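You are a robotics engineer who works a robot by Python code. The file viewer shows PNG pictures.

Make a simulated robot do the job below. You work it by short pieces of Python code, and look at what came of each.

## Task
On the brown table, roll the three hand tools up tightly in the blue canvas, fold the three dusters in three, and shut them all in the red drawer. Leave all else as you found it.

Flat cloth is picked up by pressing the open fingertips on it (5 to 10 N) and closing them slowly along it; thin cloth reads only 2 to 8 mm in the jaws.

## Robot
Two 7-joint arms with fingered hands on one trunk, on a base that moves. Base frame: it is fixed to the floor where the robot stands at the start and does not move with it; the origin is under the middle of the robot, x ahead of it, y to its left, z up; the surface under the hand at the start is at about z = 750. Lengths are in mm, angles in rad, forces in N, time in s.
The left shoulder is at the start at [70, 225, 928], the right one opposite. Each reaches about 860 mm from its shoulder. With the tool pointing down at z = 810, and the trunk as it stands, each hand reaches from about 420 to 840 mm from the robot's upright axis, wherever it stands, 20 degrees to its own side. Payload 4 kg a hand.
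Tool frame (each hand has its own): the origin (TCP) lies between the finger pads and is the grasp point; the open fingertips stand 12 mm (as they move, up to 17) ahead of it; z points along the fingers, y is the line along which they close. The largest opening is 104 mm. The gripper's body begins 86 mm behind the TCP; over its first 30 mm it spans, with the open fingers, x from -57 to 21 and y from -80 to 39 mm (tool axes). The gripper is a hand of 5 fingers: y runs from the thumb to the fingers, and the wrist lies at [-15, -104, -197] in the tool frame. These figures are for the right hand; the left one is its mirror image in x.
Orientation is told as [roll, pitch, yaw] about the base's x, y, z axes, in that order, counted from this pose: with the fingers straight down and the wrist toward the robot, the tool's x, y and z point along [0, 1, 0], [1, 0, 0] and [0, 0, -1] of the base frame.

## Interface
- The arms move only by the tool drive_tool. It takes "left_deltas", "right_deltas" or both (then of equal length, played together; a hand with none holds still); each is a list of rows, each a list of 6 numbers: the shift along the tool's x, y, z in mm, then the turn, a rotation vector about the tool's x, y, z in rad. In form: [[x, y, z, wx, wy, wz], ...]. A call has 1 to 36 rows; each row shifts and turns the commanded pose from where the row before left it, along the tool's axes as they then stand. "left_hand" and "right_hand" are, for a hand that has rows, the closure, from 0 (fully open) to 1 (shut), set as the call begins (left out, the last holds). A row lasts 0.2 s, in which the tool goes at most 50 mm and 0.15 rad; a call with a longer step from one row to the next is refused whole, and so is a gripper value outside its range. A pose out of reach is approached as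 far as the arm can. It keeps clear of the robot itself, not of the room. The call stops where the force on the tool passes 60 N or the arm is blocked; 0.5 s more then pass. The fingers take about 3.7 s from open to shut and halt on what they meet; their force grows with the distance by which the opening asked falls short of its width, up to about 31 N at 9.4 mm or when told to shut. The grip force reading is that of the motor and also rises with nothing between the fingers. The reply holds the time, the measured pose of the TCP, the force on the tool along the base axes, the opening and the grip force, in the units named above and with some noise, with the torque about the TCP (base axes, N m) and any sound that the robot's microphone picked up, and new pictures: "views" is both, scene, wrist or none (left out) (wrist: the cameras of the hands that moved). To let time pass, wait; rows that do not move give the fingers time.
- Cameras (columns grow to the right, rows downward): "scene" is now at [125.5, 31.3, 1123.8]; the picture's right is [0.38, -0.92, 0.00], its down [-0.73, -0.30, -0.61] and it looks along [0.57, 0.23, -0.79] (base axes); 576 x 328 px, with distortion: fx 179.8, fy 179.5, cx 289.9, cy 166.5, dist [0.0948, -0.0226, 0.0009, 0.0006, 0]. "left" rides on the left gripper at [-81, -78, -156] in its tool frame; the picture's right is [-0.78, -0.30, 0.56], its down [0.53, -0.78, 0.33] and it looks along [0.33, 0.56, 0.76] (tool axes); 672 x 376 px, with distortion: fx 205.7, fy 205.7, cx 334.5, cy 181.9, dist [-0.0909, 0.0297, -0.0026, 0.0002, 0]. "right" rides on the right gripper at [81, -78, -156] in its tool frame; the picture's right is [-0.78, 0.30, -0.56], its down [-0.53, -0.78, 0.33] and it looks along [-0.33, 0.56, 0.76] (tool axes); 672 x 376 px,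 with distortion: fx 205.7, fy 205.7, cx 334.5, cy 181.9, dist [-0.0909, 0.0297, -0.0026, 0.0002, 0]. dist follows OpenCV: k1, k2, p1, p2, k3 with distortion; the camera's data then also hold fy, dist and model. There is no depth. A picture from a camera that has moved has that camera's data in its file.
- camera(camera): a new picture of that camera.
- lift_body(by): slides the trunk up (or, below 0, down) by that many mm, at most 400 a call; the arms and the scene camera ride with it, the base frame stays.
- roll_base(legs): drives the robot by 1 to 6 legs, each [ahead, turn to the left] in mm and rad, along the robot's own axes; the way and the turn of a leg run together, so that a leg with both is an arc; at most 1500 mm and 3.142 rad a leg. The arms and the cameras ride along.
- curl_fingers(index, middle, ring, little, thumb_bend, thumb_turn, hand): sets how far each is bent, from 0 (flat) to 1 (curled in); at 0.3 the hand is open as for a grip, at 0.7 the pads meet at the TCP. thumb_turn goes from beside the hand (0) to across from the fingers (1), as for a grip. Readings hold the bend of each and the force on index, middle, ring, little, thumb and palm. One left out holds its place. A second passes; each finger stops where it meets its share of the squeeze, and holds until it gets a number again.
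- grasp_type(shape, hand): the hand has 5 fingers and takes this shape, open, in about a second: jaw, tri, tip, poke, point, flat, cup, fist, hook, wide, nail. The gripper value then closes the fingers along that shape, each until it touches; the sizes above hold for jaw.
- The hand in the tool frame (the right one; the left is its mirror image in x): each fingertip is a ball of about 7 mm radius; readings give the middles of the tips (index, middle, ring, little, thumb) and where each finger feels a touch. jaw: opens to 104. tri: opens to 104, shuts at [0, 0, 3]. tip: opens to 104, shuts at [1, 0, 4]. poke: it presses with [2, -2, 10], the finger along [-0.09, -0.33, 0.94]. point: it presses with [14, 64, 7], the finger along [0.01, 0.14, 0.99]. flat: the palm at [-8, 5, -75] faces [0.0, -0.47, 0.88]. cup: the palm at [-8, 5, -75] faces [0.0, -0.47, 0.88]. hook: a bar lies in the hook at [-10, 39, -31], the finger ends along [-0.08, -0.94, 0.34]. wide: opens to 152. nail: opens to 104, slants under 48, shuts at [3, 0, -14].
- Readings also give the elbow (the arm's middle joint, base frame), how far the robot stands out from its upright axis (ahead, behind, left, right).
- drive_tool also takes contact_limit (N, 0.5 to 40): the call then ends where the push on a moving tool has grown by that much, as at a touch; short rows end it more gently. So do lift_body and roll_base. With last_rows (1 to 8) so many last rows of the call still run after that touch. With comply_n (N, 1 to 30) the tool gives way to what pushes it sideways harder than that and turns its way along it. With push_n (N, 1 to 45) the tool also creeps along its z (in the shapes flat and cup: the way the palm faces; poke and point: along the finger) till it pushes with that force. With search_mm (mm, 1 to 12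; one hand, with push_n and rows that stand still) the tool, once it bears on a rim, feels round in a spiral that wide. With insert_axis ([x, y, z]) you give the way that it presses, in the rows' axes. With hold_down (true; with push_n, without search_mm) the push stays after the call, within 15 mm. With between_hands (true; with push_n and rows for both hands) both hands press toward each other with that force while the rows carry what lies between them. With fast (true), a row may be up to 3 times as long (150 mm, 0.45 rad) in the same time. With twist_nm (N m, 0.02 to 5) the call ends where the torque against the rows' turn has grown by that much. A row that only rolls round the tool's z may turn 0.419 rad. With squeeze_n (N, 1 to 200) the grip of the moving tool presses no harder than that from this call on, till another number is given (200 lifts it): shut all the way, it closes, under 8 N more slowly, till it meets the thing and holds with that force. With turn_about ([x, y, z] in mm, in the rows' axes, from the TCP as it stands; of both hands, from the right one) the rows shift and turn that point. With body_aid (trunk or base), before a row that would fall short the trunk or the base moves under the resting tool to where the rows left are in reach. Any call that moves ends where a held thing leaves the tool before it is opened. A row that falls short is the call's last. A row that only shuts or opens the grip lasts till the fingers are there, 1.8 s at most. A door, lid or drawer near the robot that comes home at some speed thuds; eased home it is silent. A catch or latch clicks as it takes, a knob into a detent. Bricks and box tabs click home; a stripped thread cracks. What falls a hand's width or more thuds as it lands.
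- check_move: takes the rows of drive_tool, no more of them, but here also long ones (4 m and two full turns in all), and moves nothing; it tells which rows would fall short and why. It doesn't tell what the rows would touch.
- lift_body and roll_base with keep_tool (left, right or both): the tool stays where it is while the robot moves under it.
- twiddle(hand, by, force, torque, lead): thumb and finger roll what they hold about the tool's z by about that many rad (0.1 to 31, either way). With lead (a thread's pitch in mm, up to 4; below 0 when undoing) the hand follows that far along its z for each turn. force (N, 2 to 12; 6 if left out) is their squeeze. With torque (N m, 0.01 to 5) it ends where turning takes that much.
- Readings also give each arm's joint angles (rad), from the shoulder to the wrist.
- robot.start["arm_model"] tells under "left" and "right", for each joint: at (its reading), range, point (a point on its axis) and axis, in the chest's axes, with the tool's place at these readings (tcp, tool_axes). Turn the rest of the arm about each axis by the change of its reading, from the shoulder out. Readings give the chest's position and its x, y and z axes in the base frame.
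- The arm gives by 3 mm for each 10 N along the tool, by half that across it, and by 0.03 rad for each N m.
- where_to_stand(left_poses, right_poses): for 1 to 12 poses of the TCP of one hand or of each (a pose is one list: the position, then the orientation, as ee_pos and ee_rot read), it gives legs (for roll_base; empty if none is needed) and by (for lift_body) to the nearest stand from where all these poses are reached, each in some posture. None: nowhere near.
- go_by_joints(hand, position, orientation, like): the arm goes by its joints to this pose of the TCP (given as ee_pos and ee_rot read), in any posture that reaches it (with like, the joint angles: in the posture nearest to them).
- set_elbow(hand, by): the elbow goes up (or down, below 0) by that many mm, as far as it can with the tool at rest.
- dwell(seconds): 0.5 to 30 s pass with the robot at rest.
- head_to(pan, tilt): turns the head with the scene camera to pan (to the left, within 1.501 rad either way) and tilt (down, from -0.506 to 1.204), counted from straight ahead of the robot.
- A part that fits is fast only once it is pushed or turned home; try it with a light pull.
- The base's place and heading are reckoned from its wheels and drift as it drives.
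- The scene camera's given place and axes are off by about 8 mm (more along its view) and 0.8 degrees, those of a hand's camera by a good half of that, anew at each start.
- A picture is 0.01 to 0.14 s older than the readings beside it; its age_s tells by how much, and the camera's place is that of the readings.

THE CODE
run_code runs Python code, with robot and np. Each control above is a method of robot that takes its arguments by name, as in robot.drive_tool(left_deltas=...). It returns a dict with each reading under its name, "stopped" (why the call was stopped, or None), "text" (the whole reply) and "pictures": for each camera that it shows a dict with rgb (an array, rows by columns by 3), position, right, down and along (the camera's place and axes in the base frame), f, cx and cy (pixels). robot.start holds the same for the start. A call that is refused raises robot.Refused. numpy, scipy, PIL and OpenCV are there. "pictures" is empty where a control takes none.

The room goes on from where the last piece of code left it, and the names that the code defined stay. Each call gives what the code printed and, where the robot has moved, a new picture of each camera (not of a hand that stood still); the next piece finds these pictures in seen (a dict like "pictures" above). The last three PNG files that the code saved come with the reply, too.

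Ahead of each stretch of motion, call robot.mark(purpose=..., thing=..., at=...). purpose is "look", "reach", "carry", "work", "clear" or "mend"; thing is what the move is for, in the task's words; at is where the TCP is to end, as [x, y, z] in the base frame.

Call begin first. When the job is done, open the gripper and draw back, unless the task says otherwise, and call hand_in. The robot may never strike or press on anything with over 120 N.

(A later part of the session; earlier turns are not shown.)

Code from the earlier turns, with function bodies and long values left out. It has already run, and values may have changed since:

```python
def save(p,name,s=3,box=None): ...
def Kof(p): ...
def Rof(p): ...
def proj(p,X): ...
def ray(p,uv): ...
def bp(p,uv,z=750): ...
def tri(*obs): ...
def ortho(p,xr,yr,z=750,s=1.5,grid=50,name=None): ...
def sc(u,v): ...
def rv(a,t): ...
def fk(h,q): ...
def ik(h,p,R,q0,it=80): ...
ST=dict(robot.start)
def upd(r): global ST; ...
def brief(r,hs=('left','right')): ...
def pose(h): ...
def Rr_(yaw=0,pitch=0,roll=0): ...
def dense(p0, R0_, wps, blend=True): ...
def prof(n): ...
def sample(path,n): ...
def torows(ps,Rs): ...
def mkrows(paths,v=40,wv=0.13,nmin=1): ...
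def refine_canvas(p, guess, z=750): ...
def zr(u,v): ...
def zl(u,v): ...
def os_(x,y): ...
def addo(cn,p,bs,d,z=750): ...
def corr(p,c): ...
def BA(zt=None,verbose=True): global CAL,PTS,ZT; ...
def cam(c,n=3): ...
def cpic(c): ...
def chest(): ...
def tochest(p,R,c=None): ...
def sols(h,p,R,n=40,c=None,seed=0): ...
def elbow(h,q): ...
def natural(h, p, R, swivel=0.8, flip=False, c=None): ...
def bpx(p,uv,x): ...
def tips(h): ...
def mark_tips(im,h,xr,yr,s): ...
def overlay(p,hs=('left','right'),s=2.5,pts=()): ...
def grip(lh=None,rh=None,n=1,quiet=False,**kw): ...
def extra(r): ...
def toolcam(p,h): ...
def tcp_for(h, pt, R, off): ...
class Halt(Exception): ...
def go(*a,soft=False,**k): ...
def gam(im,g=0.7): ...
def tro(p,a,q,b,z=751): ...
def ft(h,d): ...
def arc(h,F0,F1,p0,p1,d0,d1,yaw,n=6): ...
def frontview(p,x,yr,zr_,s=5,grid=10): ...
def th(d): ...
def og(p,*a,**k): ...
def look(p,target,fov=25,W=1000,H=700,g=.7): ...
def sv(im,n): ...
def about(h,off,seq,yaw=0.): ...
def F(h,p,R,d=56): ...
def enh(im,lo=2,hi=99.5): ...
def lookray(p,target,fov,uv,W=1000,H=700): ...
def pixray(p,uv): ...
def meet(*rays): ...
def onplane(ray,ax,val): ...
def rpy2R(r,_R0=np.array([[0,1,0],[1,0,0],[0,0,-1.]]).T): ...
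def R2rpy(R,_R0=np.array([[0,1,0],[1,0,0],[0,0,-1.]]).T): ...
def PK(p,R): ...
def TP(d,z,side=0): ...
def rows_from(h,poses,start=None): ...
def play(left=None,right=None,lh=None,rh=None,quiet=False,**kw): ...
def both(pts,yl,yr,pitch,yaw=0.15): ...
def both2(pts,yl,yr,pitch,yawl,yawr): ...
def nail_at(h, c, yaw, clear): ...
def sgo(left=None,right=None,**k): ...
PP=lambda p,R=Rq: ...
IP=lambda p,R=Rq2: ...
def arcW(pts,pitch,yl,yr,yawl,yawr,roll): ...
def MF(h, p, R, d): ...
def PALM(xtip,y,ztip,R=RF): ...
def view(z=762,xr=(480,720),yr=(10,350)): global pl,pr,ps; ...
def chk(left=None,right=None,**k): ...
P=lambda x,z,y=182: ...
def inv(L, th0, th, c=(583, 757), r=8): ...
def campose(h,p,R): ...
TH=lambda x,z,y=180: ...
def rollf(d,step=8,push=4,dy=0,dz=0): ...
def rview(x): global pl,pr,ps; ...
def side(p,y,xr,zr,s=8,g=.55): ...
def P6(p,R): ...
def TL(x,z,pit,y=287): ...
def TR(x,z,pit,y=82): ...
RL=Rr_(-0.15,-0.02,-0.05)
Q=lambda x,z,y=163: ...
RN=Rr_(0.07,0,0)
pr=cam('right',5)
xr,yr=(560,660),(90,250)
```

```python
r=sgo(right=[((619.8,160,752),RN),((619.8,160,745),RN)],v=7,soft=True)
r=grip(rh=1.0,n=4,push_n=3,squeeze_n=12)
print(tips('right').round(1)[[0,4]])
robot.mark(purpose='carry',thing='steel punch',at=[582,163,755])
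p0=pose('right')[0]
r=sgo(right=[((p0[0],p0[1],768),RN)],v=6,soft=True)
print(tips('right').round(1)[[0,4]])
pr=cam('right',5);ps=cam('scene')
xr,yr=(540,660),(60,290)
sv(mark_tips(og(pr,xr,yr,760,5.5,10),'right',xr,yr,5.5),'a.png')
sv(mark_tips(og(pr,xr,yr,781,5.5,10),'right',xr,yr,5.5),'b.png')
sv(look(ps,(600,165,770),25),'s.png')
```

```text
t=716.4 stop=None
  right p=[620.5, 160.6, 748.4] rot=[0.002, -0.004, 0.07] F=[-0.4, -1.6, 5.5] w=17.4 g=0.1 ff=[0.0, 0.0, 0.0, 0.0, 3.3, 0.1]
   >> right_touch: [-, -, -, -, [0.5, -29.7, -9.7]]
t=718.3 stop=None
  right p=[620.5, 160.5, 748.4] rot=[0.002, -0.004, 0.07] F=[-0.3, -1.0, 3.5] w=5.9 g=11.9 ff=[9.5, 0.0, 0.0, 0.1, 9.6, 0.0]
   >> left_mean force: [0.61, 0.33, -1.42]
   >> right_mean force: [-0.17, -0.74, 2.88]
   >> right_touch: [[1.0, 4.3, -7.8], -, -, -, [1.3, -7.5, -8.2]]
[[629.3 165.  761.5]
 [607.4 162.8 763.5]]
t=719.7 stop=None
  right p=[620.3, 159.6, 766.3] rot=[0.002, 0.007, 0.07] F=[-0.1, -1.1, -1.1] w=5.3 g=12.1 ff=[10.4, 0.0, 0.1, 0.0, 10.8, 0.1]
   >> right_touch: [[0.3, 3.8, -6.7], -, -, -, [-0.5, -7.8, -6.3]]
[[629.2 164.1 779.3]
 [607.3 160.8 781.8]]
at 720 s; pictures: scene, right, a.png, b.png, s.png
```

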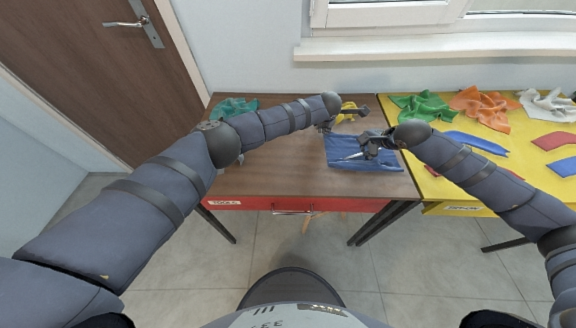

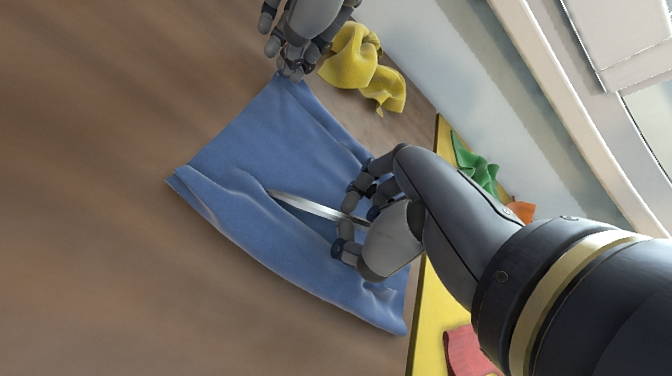

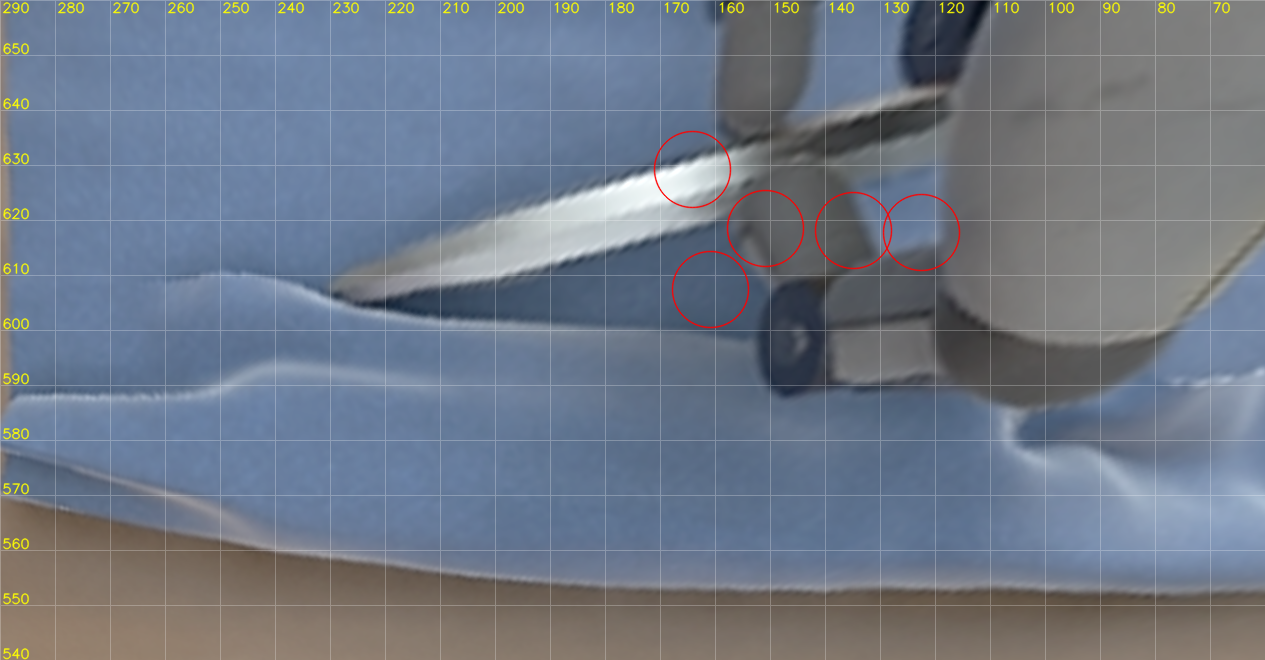

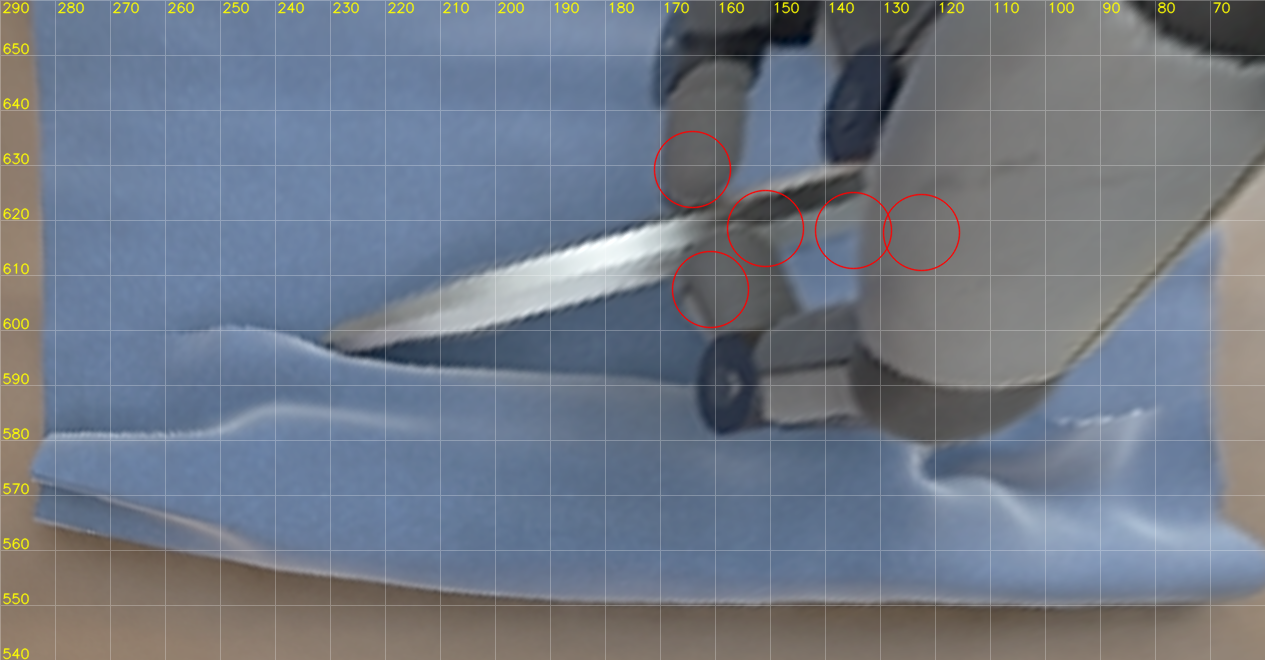

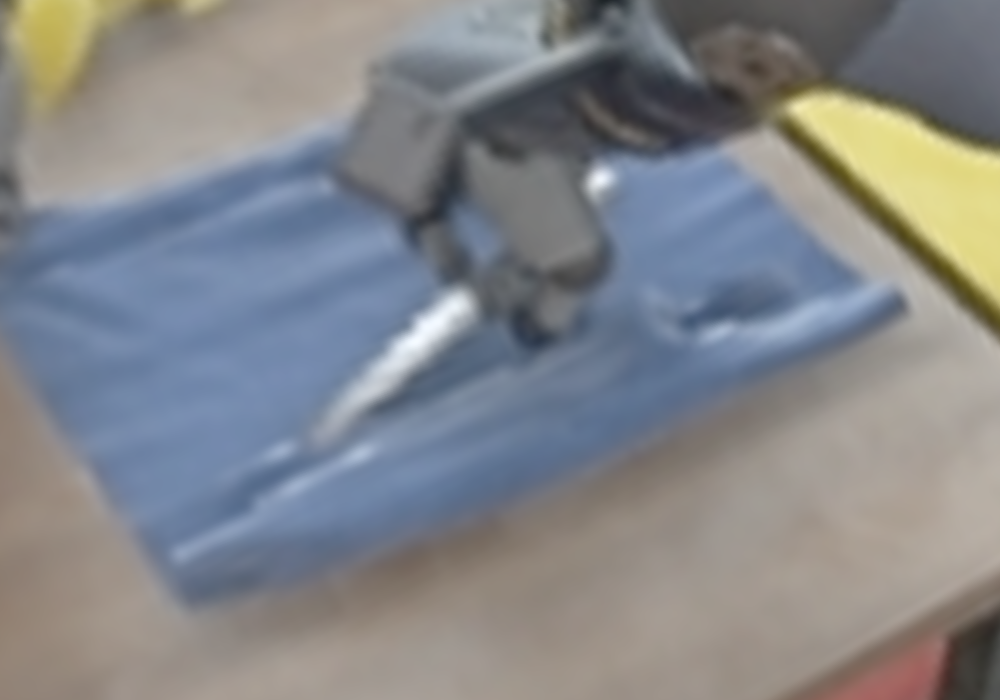

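```python
robot.mark(purpose='mend',thing='steel punch',at=[625,167,745])
RN=Rr_(0.02,0,0)
r=sgo(right=[((626,160,755),RN),((626,160,749.3),RN)],v=6,soft=True)
r=grip(rh=0.83,n=2,squeeze_n=200)
pr=cam('right',5)
print(tips('right').round(1)[[0,4]])
xr,yr=(570,670),(80,260)
sv(mark_tips(og(pr,xr,yr,758,7,10),'right',xr,yr,7),'a.png')
```

```text
t=721.0 stop=None
  right p=[626.4, 160.3, 749.1] rot=[-0.004, 0.0, 0.021] F=[0.3, -0.4, 1.4] w=5.6 g=11.9 ff=[10.6, 0.1, 0.0, 0.1, 11.3, 0.1]
   >> right_touch: [[0.0, 3.3, -7.3], -, -, -, [-1.1, -8.2, -8.2]]
t=722.5 stop=None
  right p=[626.2, 160.2, 749.1] rot=[-0.005, 0.0, 0.021] F=[0.6, -0.5, 1.1] w=18.3 g=0.0 ff=[0.0, 0.1, 0.0, 0.1, 0.0, 0.0]
   >> left_mean force: [0.56, -0.15, -1.56]
   >> right_mean force: [0.55, -0.46, 1.18]
[[642.2 163.5 763.5]
 [608.6 161.8 763.6]]
at 723 s; pictures: scene, right, a.png
```

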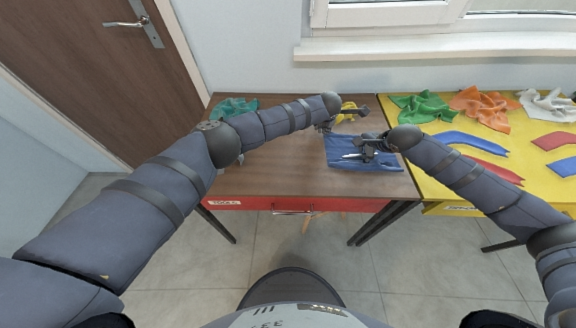

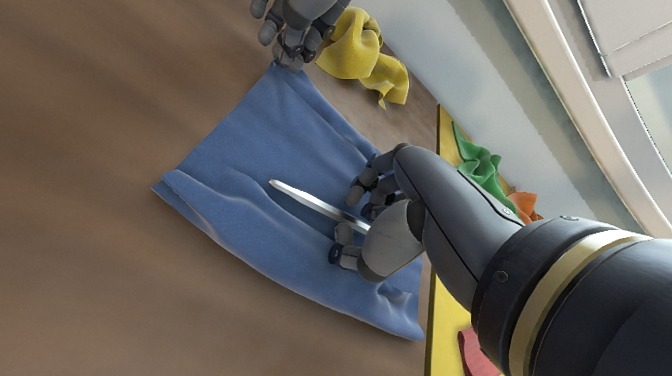

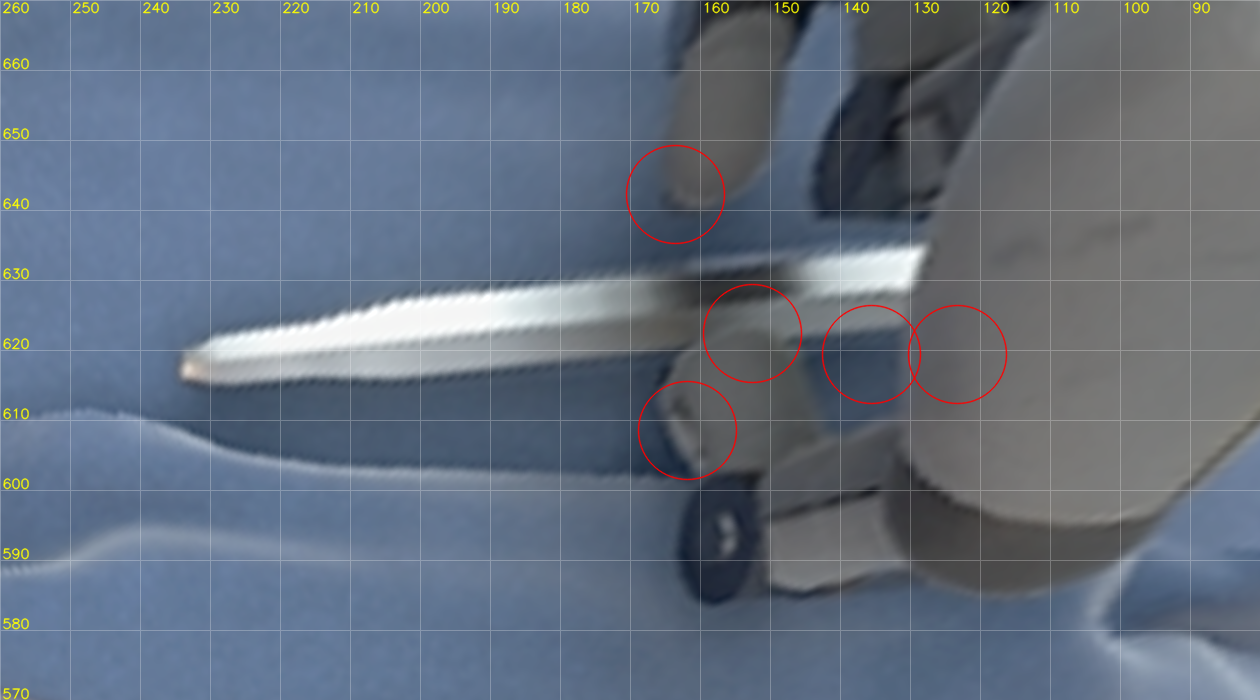

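```python
RN=Rr_(0.06,0,0)
r=sgo(right=[((626.7,166,748.2),RN)],v=4,soft=True)
r=grip(rh=1.0,n=4,push_n=2,squeeze_n=14)
robot.mark(purpose='carry',thing='steel punch',at=[582,166,757])
p0=pose('right')[0]
r=sgo(right=[((p0[0],p0[1],766),RN)],v=6,soft=True)
pr=cam('right',5);ps=cam('scene')
xr,yr=(540,660),(60,290)
sv(mark_tips(og(pr,xr,yr,775,5.5,10),'right',xr,yr,5.5),'b.png')
sv(look(ps,(600,165,770),25),'s.png')
```

```text
t=723.4 stop=None
  right p=[626.3, 165.8, 748.6] rot=[-0.005, 0.0, 0.054] F=[-1.1, -0.7, 0.5] w=18.6 g=0.0 ff=[0.0, 0.0, 0.1, 0.0, 0.0, 0.1]
t=725.8 stop=None
  right p=[626.7, 165.9, 750.1] rot=[-0.005, -0.002, 0.054] F=[-2.0, -0.3, 2.8] w=2.8 g=13.6 ff=[16.1, 0.0, 0.0, 0.0, 16.7, 0.0]
   >> left_mean force: [0.43, -0.25, -1.56]
   >> right_mean force: [-1.93, -0.18, 2.52]
   >> right_touch: [[-0.5, 3.1, -6.4], -, -, -, [-0.4, -8.6, -6.0]]
t=726.9 stop=None
  right p=[626.6, 166.1, 763.4] rot=[0.005, 0.0, 0.063] F=[-1.5, -0.8, -0.8] w=2.5 g=13.9 ff=[14.0, 0.0, 0.0, 0.1, 13.9, 0.1]
   >> right_touch: [[0.4, 2.2, -4.8], -, -, -, [-1.3, -10.3, -5.4]]
at 727 s; pictures: scene, right, b.png, s.png
```

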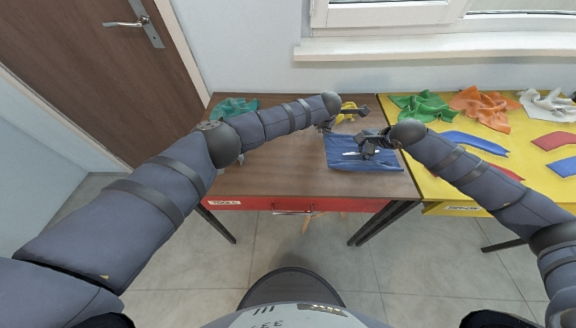

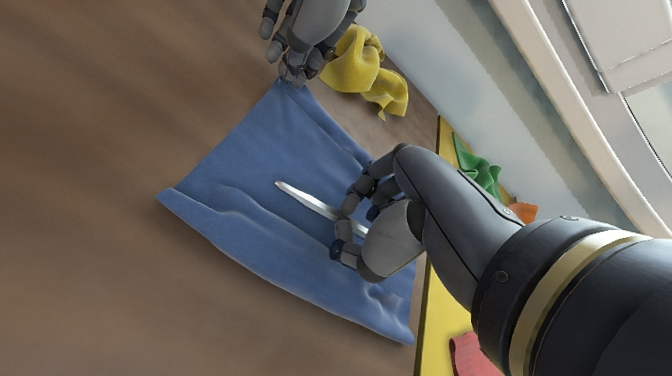

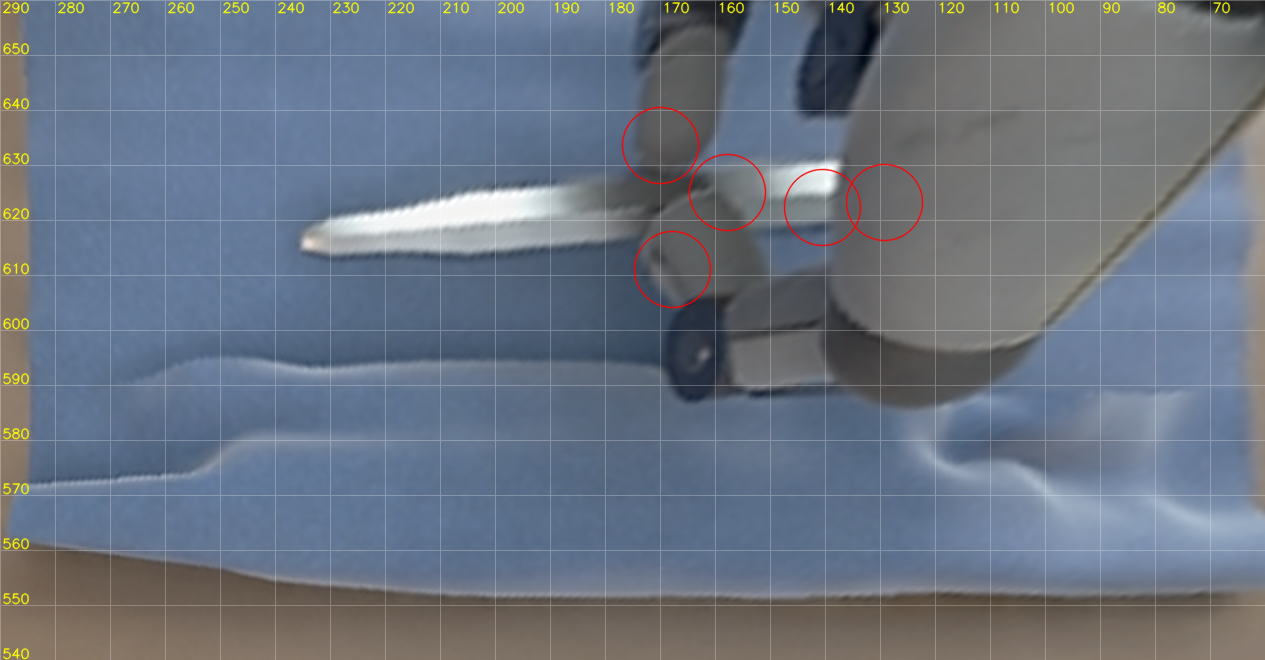

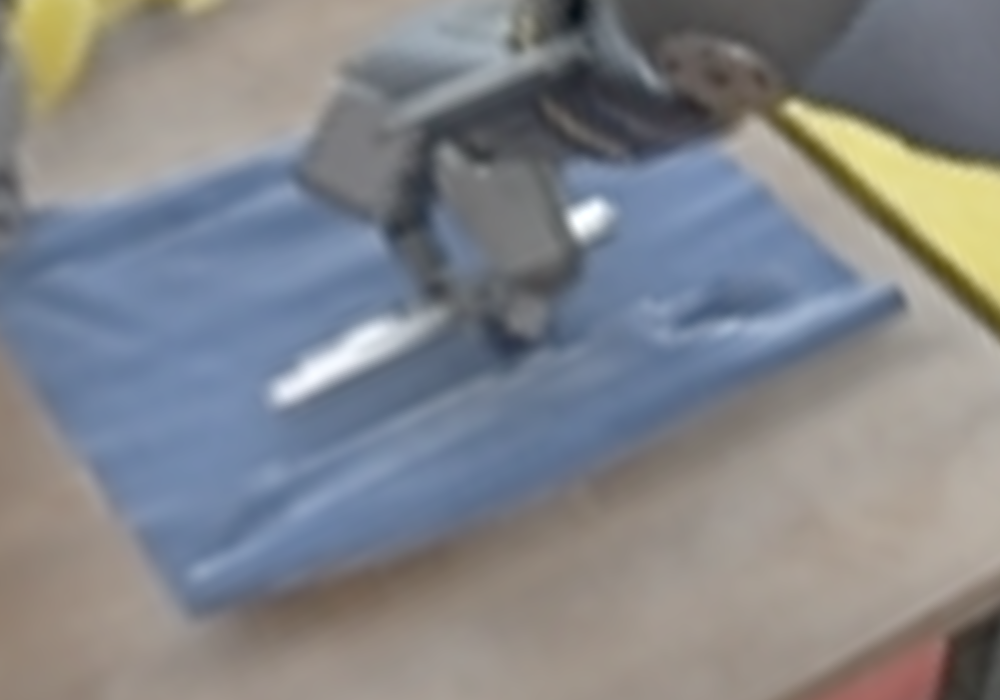

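```python
RN=Rr_(-0.065,0,0)
r=sgo(right=[((622,166,773),Rr_(0.04,0,0)),((590,167,774),RN),((583,167,768),RN)],v=9,soft=True)
pr=cam('right',5)
xr,yr=(530,640),(70,290)
sv(mark_tips(og(pr,xr,yr,775,6,10),'right',xr,yr,6),'a.png')
sv(mark_tips(og(pr,xr,yr,761,6,10),'right',xr,yr,6),'b.png');print(pr['position'])
```

```text
t=729.0 stop=None
  right p=[582.6, 166.7, 768.3] rot=[0.0, 0.004, -0.065] F=[0.1, -1.7, -1.3] w=2.5 g=14.2 ff=[13.9, 0.1, 0.0, 0.0, 13.9, 0.0]
   >> right_touch: [[-0.6, 2.7, -6.1], -, -, -, [-1.6, -10.3, -6.1]]
[506.95846263 258.1307053  928.15700117]
at 729 s; pictures: scene, right, a.png, b.png
```

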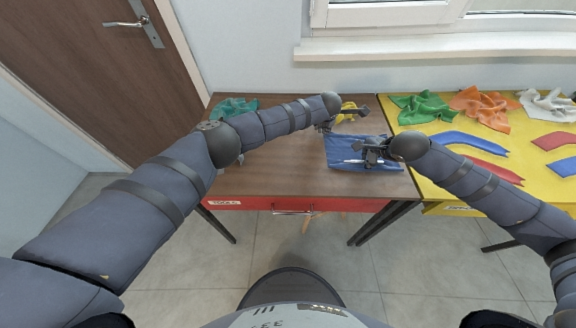

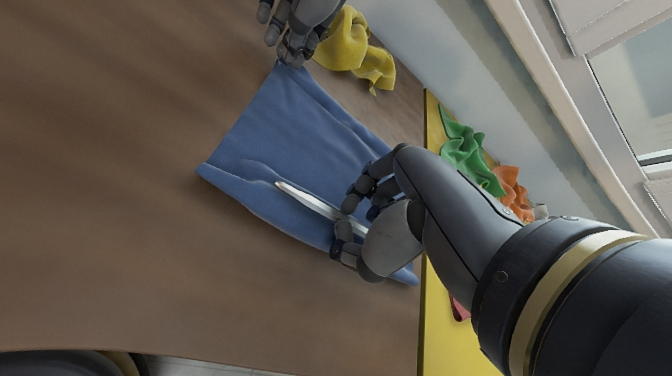

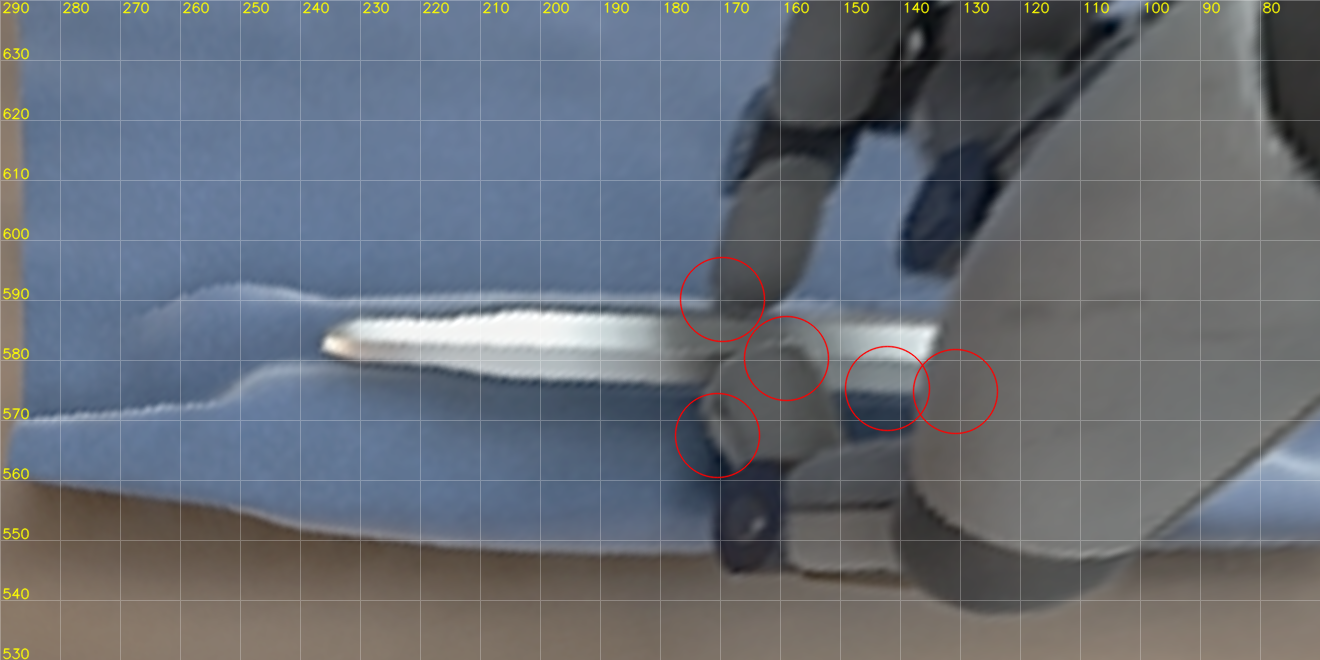

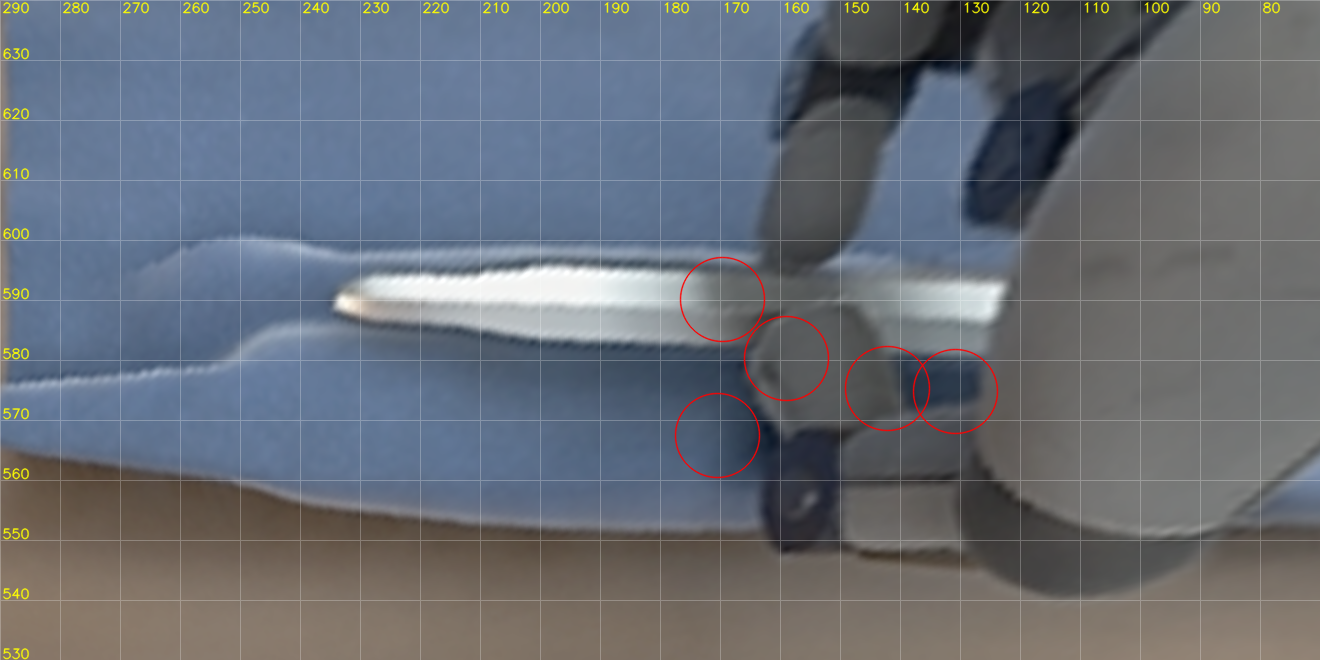

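```python
r=go(right=[((581,167,763),RN),((581,167,758.5),RN)],v=2,soft=True,contact_limit=5)
print(ST['right_touch'])
robot.mark(purpose='clear',thing='steel punch',at=[581,167,800])
r=grip(rh=0.86,n=2,squeeze_n=200)
p0=pose('right')[0]
r=sgo(right=[((p0[0],p0[1],p0[2]+14),RN),((p0[0]+5,p0[1]-15,800),RN),((620,110,815),RN)],v=10,soft=True)
pr=cam('right',5);ps=cam('scene')
xr,yr=(530,650),(30,300)
sv(og(pr,xr,yr,765,5,10),'a.png')
sv(look(ps,(585,165,765),28),'s.png')
```

```text
t=730.6 stop=None
  right p=[581.6, 167.1, 759.8] rot=[0.0, -0.005, -0.065] F=[-2.1, -0.6, 1.7] w=2.5 g=13.8 ff=[16.7, 0.0, 0.1, 0.0, 17.4, 0.0]
   >> right_touch: [[-0.8, 2.8, -5.7], -, -, -, [-0.8, -9.3, -6.0]]
[[-0.8, 2.8, -5.7], None, None, None, [-0.8, -9.3, -6.0]]
t=732.1 stop=None
  right p=[580.9, 167.4, 758.0] rot=[0.0, -0.003, -0.065] F=[-2.1, 0.7, 1.1] w=15.5 g=0.0 ff=[0.1, 0.0, 0.0, 0.0, 0.1, 0.0]
   >> left_mean force: [0.5, -0.45, -1.45]
   >> right_mean force: [-1.98, 0.12, 1.09]
t=735.3 stop=None
  right p=[620.2, 109.4, 815.2] rot=[0.002, -0.004, -0.063] F=[-2.0, 1.1, 0.5] w=15.2 g=0.1 ff=[0.0, 0.0, 0.1, 0.0, 0.0, 0.1]
at 735 s; pictures: scene, right, a.png, s.png
```

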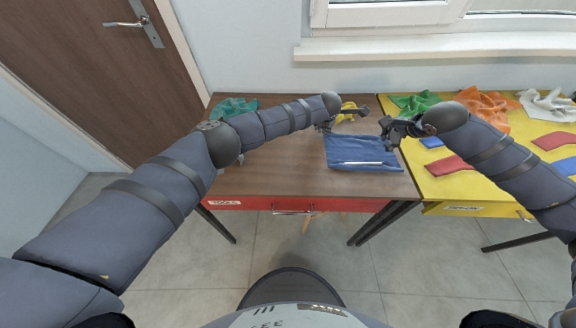

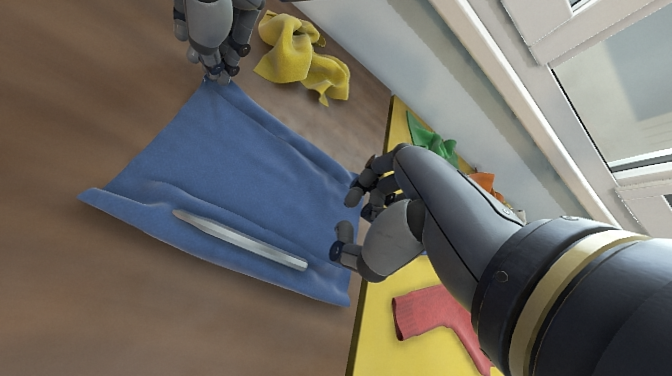

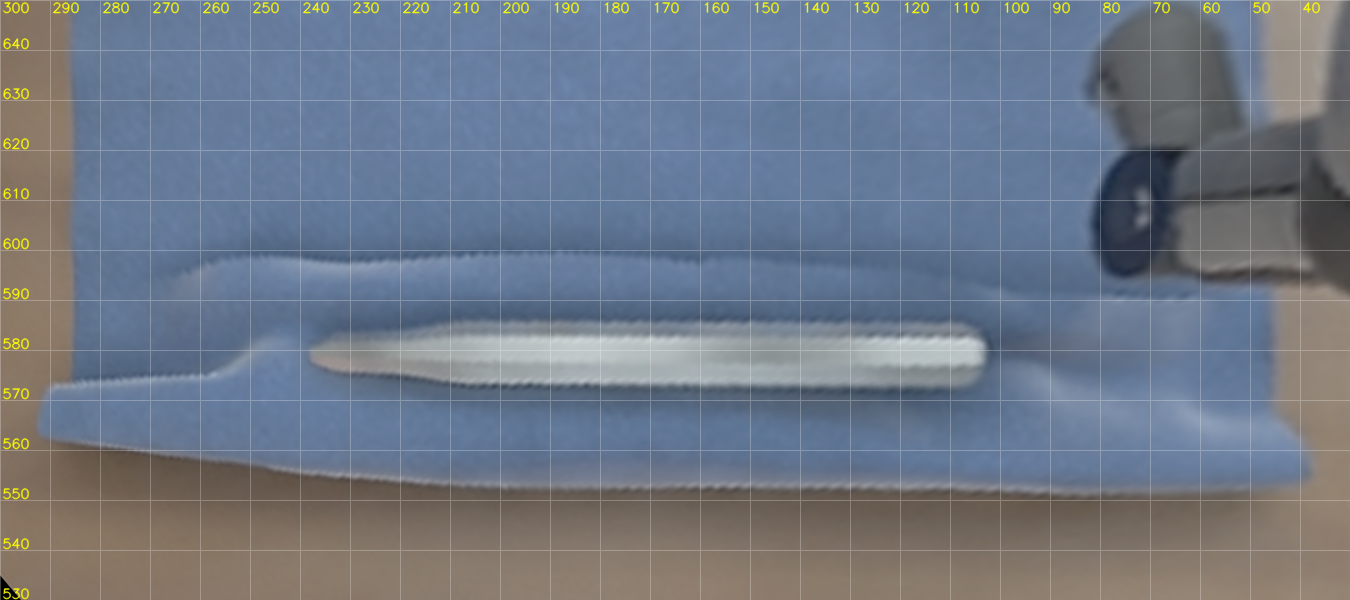

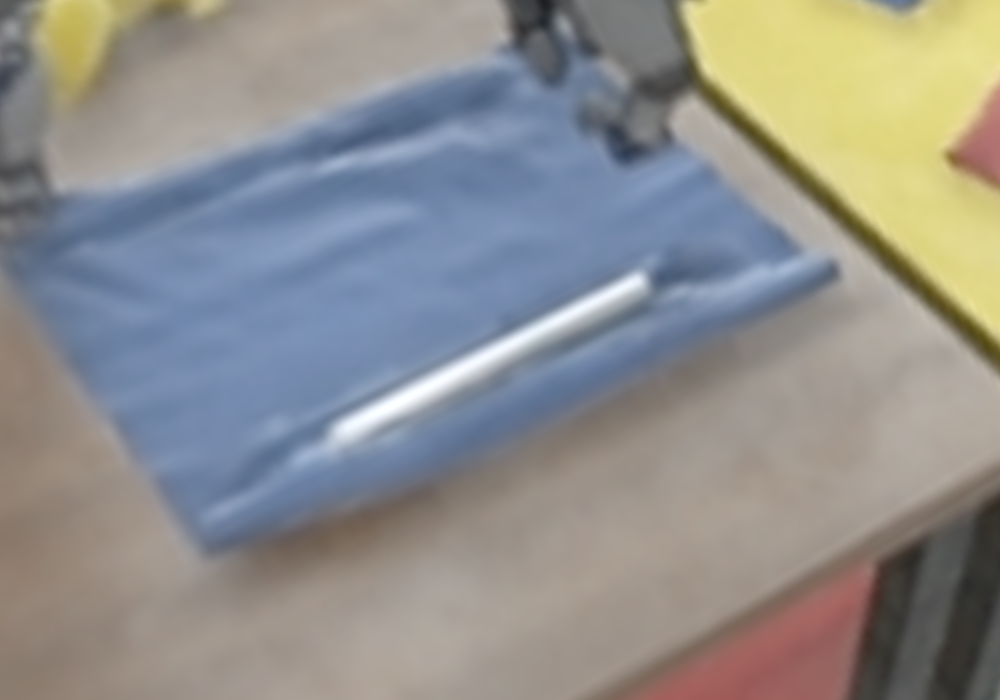

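```python
robot.mark(purpose='reach',thing='blue canvas',at=[716,66,790])
r=upd(robot.grasp_type(shape='jaw',hand='right'))
RR=Rr_(0.1,0,0.03)
r=sgo(right=[((690,80,815),RR),((716,66,792),RR)],v=10,nmin=13,rh=0.73)
pl=cam('left');pr=cam('right')
xr,yr=(660,770),(20,170)
a=og(pl,xr,yr,754,5,10);b=og(pr,xr,yr,754,5,10)
for im in(a,b): mark_tips(im,'right',xr,yr,5)
sv(np.hstack([a,b]),'a.png');print(tips('right').round(1))
sv(np.hstack([look(pl,(715,90,755),30,750,600),look(pr,(715,90,755),40,750,600)]),'l.png')
```

```text
t=739.6 stop=None
  right p=[715.8, 65.9, 791.7] rot=[0.03, 0.003, 0.103] F=[-0.1, -0.5, -2.5] w=28.2 g=0.0 ff=[0.1, 0.0, 0.1, 0.1, 0.0, 0.0]
[[736.2  75.3 787.6]
 [736.9  56.8 787.3]
 [738.7  39.5 789. ]
 [744.4  26.3 802.7]
 [694.4  63.7 788.8]]
at 740 s; pictures: scene, right, a.png, l.png
```

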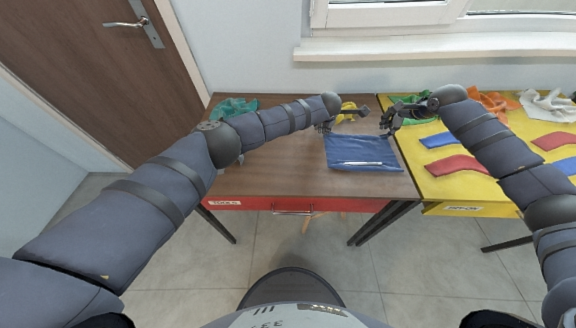

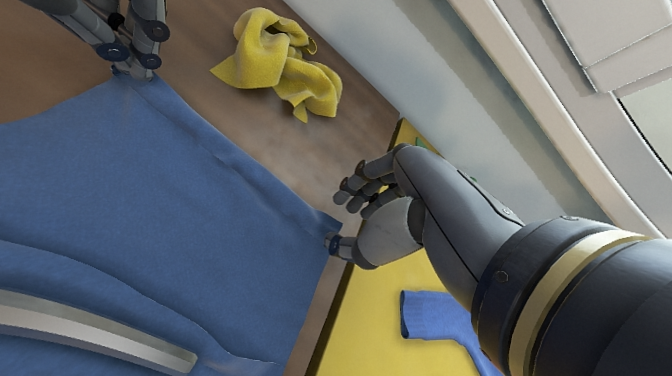

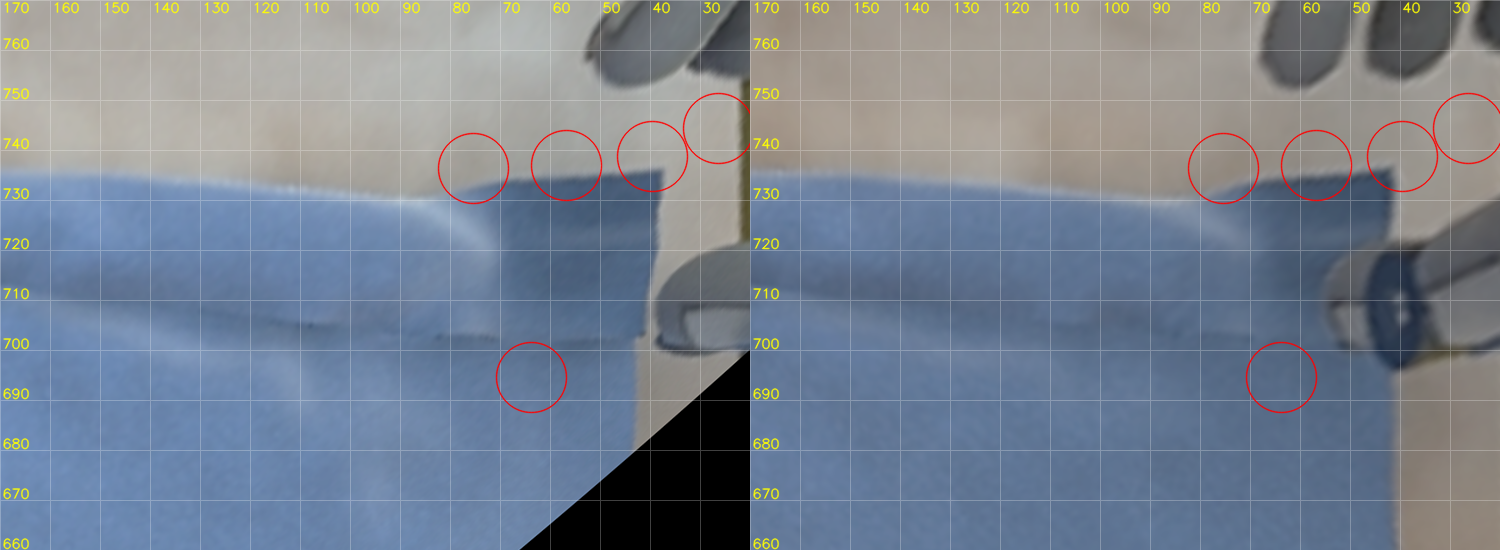

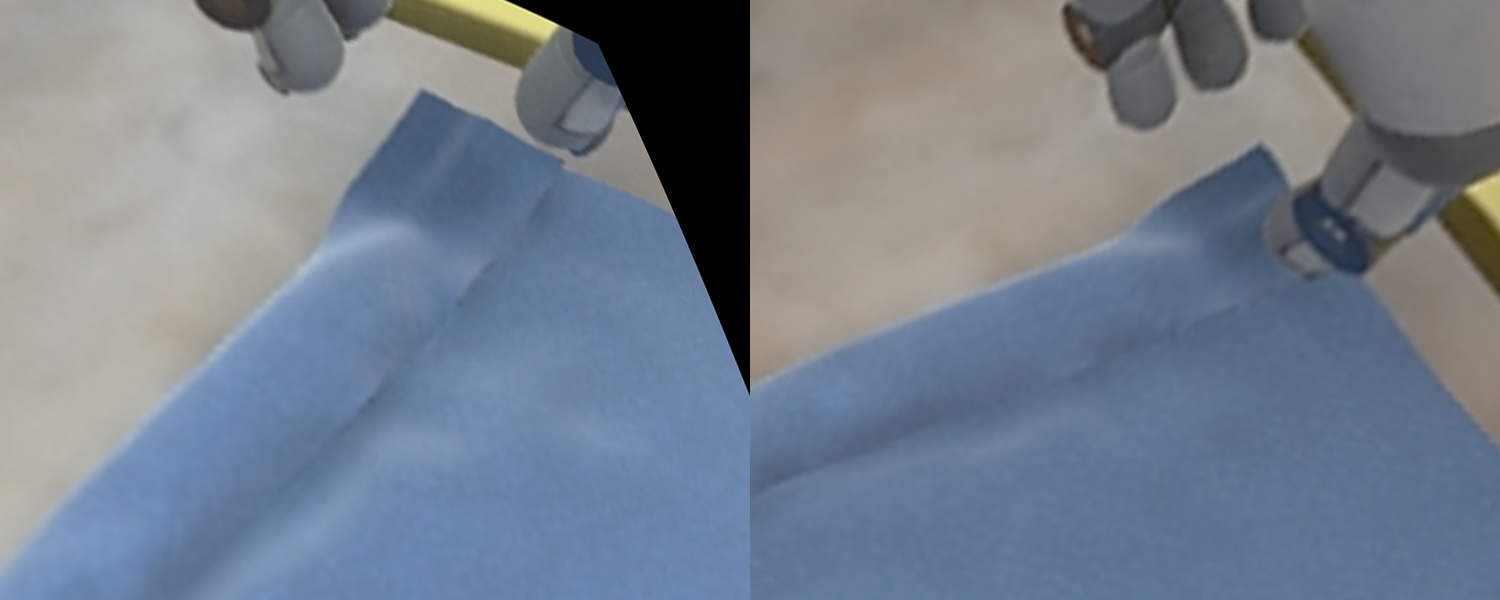

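```python
r=sgo(right=[((726,73,775),RR),((726,73,761.8),RR)],v=8,soft=True)
r=play(right=[((726-k*2.8,73-k*0.28,761.8),RR) for k in range(1,6)]+[((712,71.6,761.8),RR)]*3,rh=1.0,squeeze_n=18)
print(tips('right').round(1))
robot.mark(purpose='work',thing='blue canvas',at=[700,178,815])
r=sgo(left=[((715,284,795),RL),((700,284,820),RL)],right=[((708,72,785),RR),((692,73,815),RR)],v=12,soft=True)
view(760,(520,760))
sv(np.hstack([look(pl,(650,170,780),70,750,600),look(pr,(650,170,780),70,750,600)]),'l.png')
```

```text
t=741.1 stop=None
  right p=[726.4, 72.7, 762.6] rot=[0.03, 0.003, 0.094] F=[-1.3, 0.9, -0.9] w=28.2 g=0.1 ff=[0.0, 0.0, 0.1, 0.0, 0.0, 0.0]
t=743.2 stop=None
  right p=[711.5, 72.4, 763.4] rot=[0.028, -0.007, 0.103] F=[-0.8, -0.9, 4.6] w=0.0 g=18.0 ff=[0.0, 0.0, 0.0, 0.0, 0.0, 0.1]
   >> left_mean force: [1.09, -0.4, -1.54]
   >> right_mean force: [0.4, -0.49, 2.8]
[[711.4  78.5 760.7]
 [714.3  61.9 757.4]
 [714.1  44.4 762.7]
 [717.8  29.9 775.3]
 [707.6  70.3 760.3]]
t=745.1 stop=None
  left p=[700.4, 283.4, 820.2] rot=[-0.051, -0.014, -0.157] F=[1.0, -0.6, 0.4] w=0.0 g=20.0 ff=[0.0, 0.1, 0.0, 0.0, 0.1, 0.0]
  right p=[692.1, 72.5, 813.3] rot=[0.03, 0.005, 0.103] F=[-2.1, -0.1, -0.5] w=0.0 g=17.9 ff=[0.0, 0.0, 0.0, 0.0, 0.0, 0.0]
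at 745 s; pictures: scene, right, left, o.png, l.png
```

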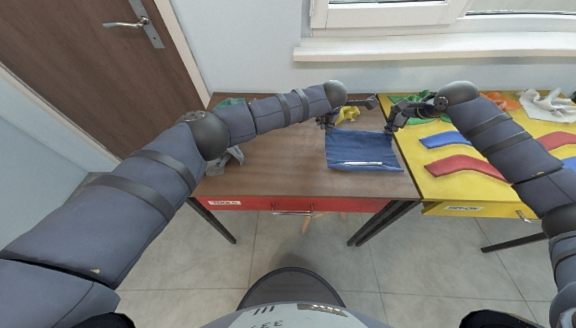

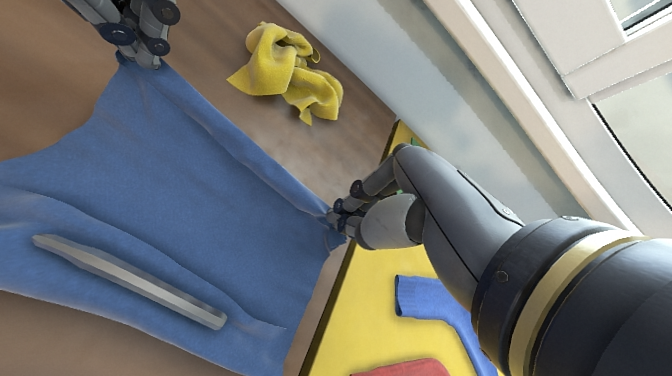

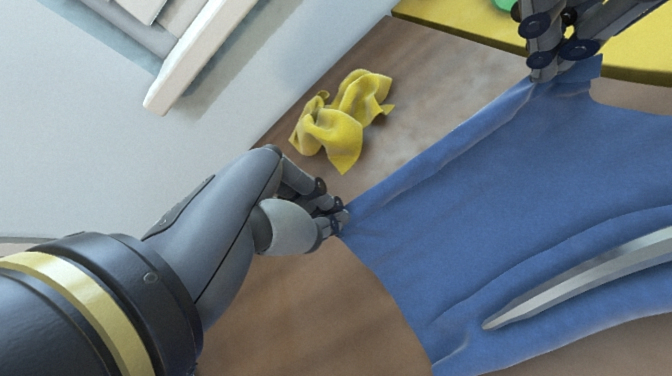

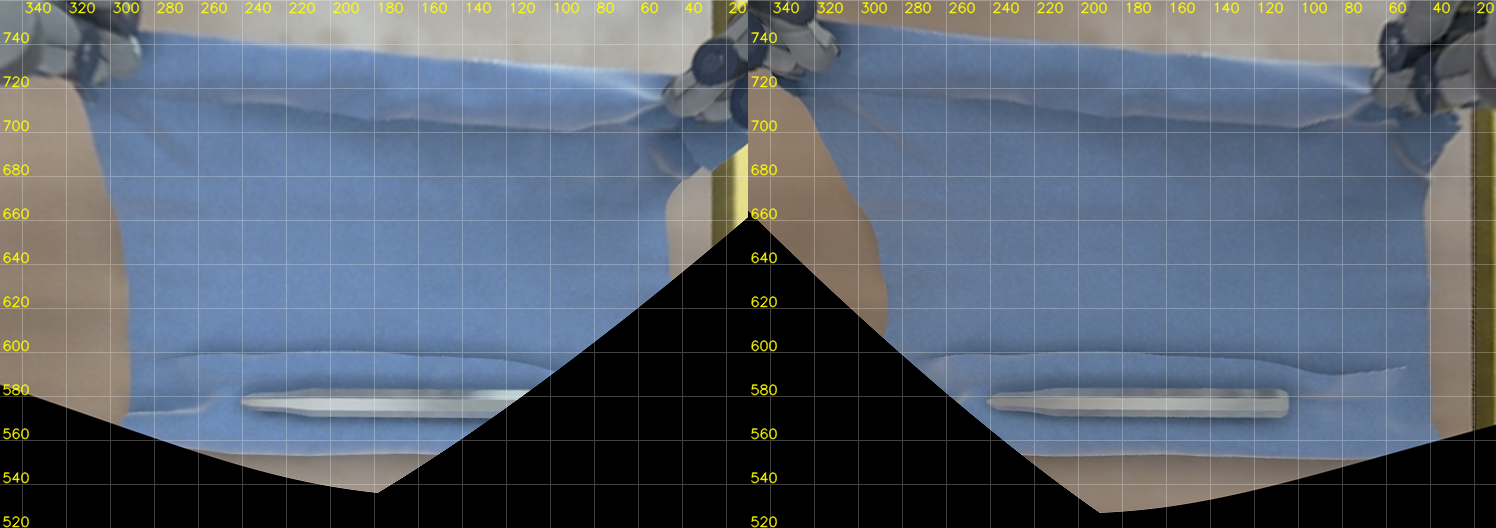

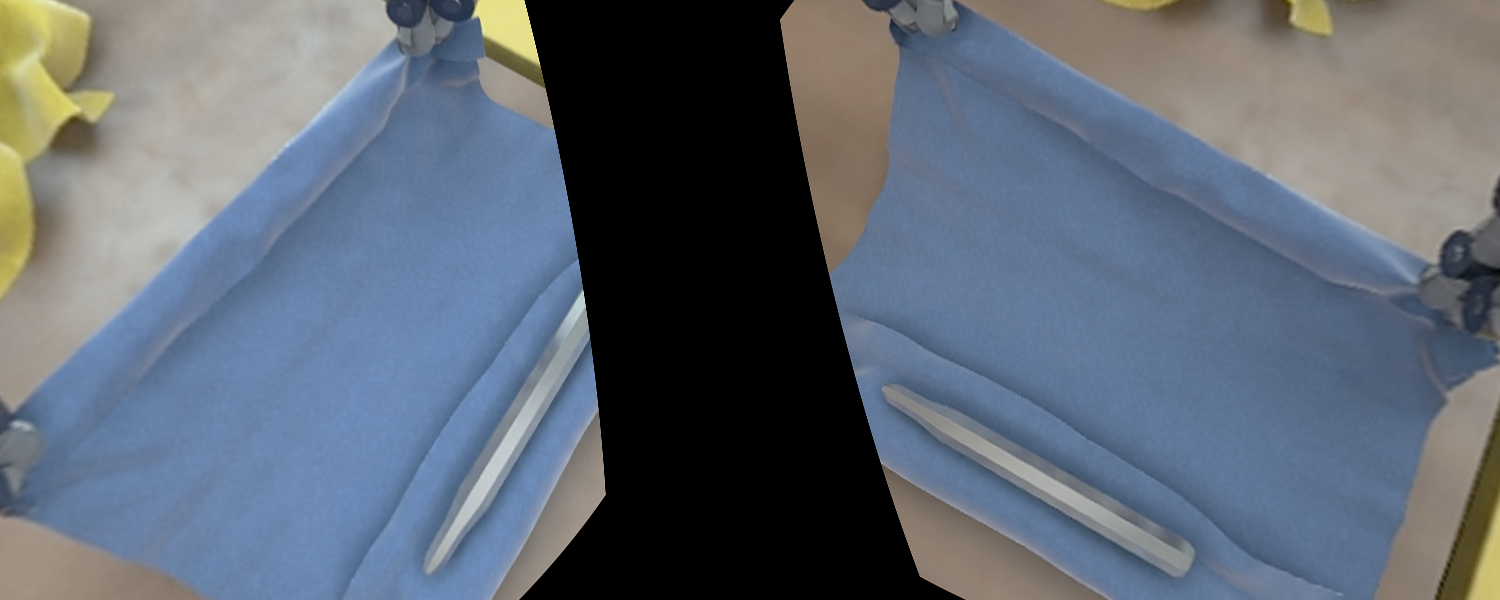

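```python
def arcpt(L,a):
    a=np.radians(a)
    if a<=np.radians(118): return np.array([591,757.])+(L-5)*np.array([np.cos(a),np.sin(a)])
    l=L-8-12.5-7.5*(a-np.radians(118))
    t=np.array([578+7.5*np.sin(a),765.5-7.5*np.cos(a)])
    return t+l*np.array([np.cos(a),np.sin(a)])
angs=[45,60,75,90,105,122,138,153,166,176]
pit=[0,0,-0.03,-0.08,-0.15,-0.22,-0.3,-0.35,-0.4,-0.4]
sl=[3,3,3,3,4,5,6,7,8,8]
Lw=[];Rw=[]
for a,p,s in zip(angs,pit,sl):
    l=arcpt(141-s,a); rr=arcpt(125-s,a)
    Lw.append(((l[0],283,l[1]),Rr_(-0.2,p,-0.06))); Rw.append(((rr[0],73,rr[1]),Rr_(0.1,p,0.04)))
    print(l.round(),rr.round())
print(chk(left=Lw,right=Rw,v=16))
robot.mark(purpose='work',thing='blue canvas',at=[480,178,780])
r=sgo(left=Lw[:4],right=Rw[:4],v=14,soft=True)
view(762,(500,720))
sv(np.hstack([look(pl,(580,190,775),55,750,600),look(pr,(580,170,775),55,750,600)]),'l.png')
```

```text
[685. 851.] [674. 840.]
[658. 872.] [650. 858.]
[625. 885.] [621. 870.]
[591. 890.] [591. 874.]
[557. 885.] [561. 869.]
[523. 867.] [532. 853.]
[500. 846.] [512. 835.]
[484. 822.] [499. 814.]
[477. 798.] [492. 795.]
[474. 780.] [490. 779.]
every row is in reach
t=747.9 stop=None
  left p=[591.3, 283.7, 890.2] rot=[-0.059, -0.075, -0.195] F=[0.8, -0.5, -1.4] w=0.0 g=19.9 ff=[0.1, 0.1, 0.1, 0.1, 0.0, 0.1]
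  right p=[591.0, 73.3, 874.0] rot=[0.042, -0.082, 0.094] F=[-0.4, -3.0, -2.1] w=0.0 g=18.5 ff=[0.0, 0.0, 0.0, 0.0, 0.0, 0.0]
at 748 s; pictures: scene, right, left, o.png, l.png
```

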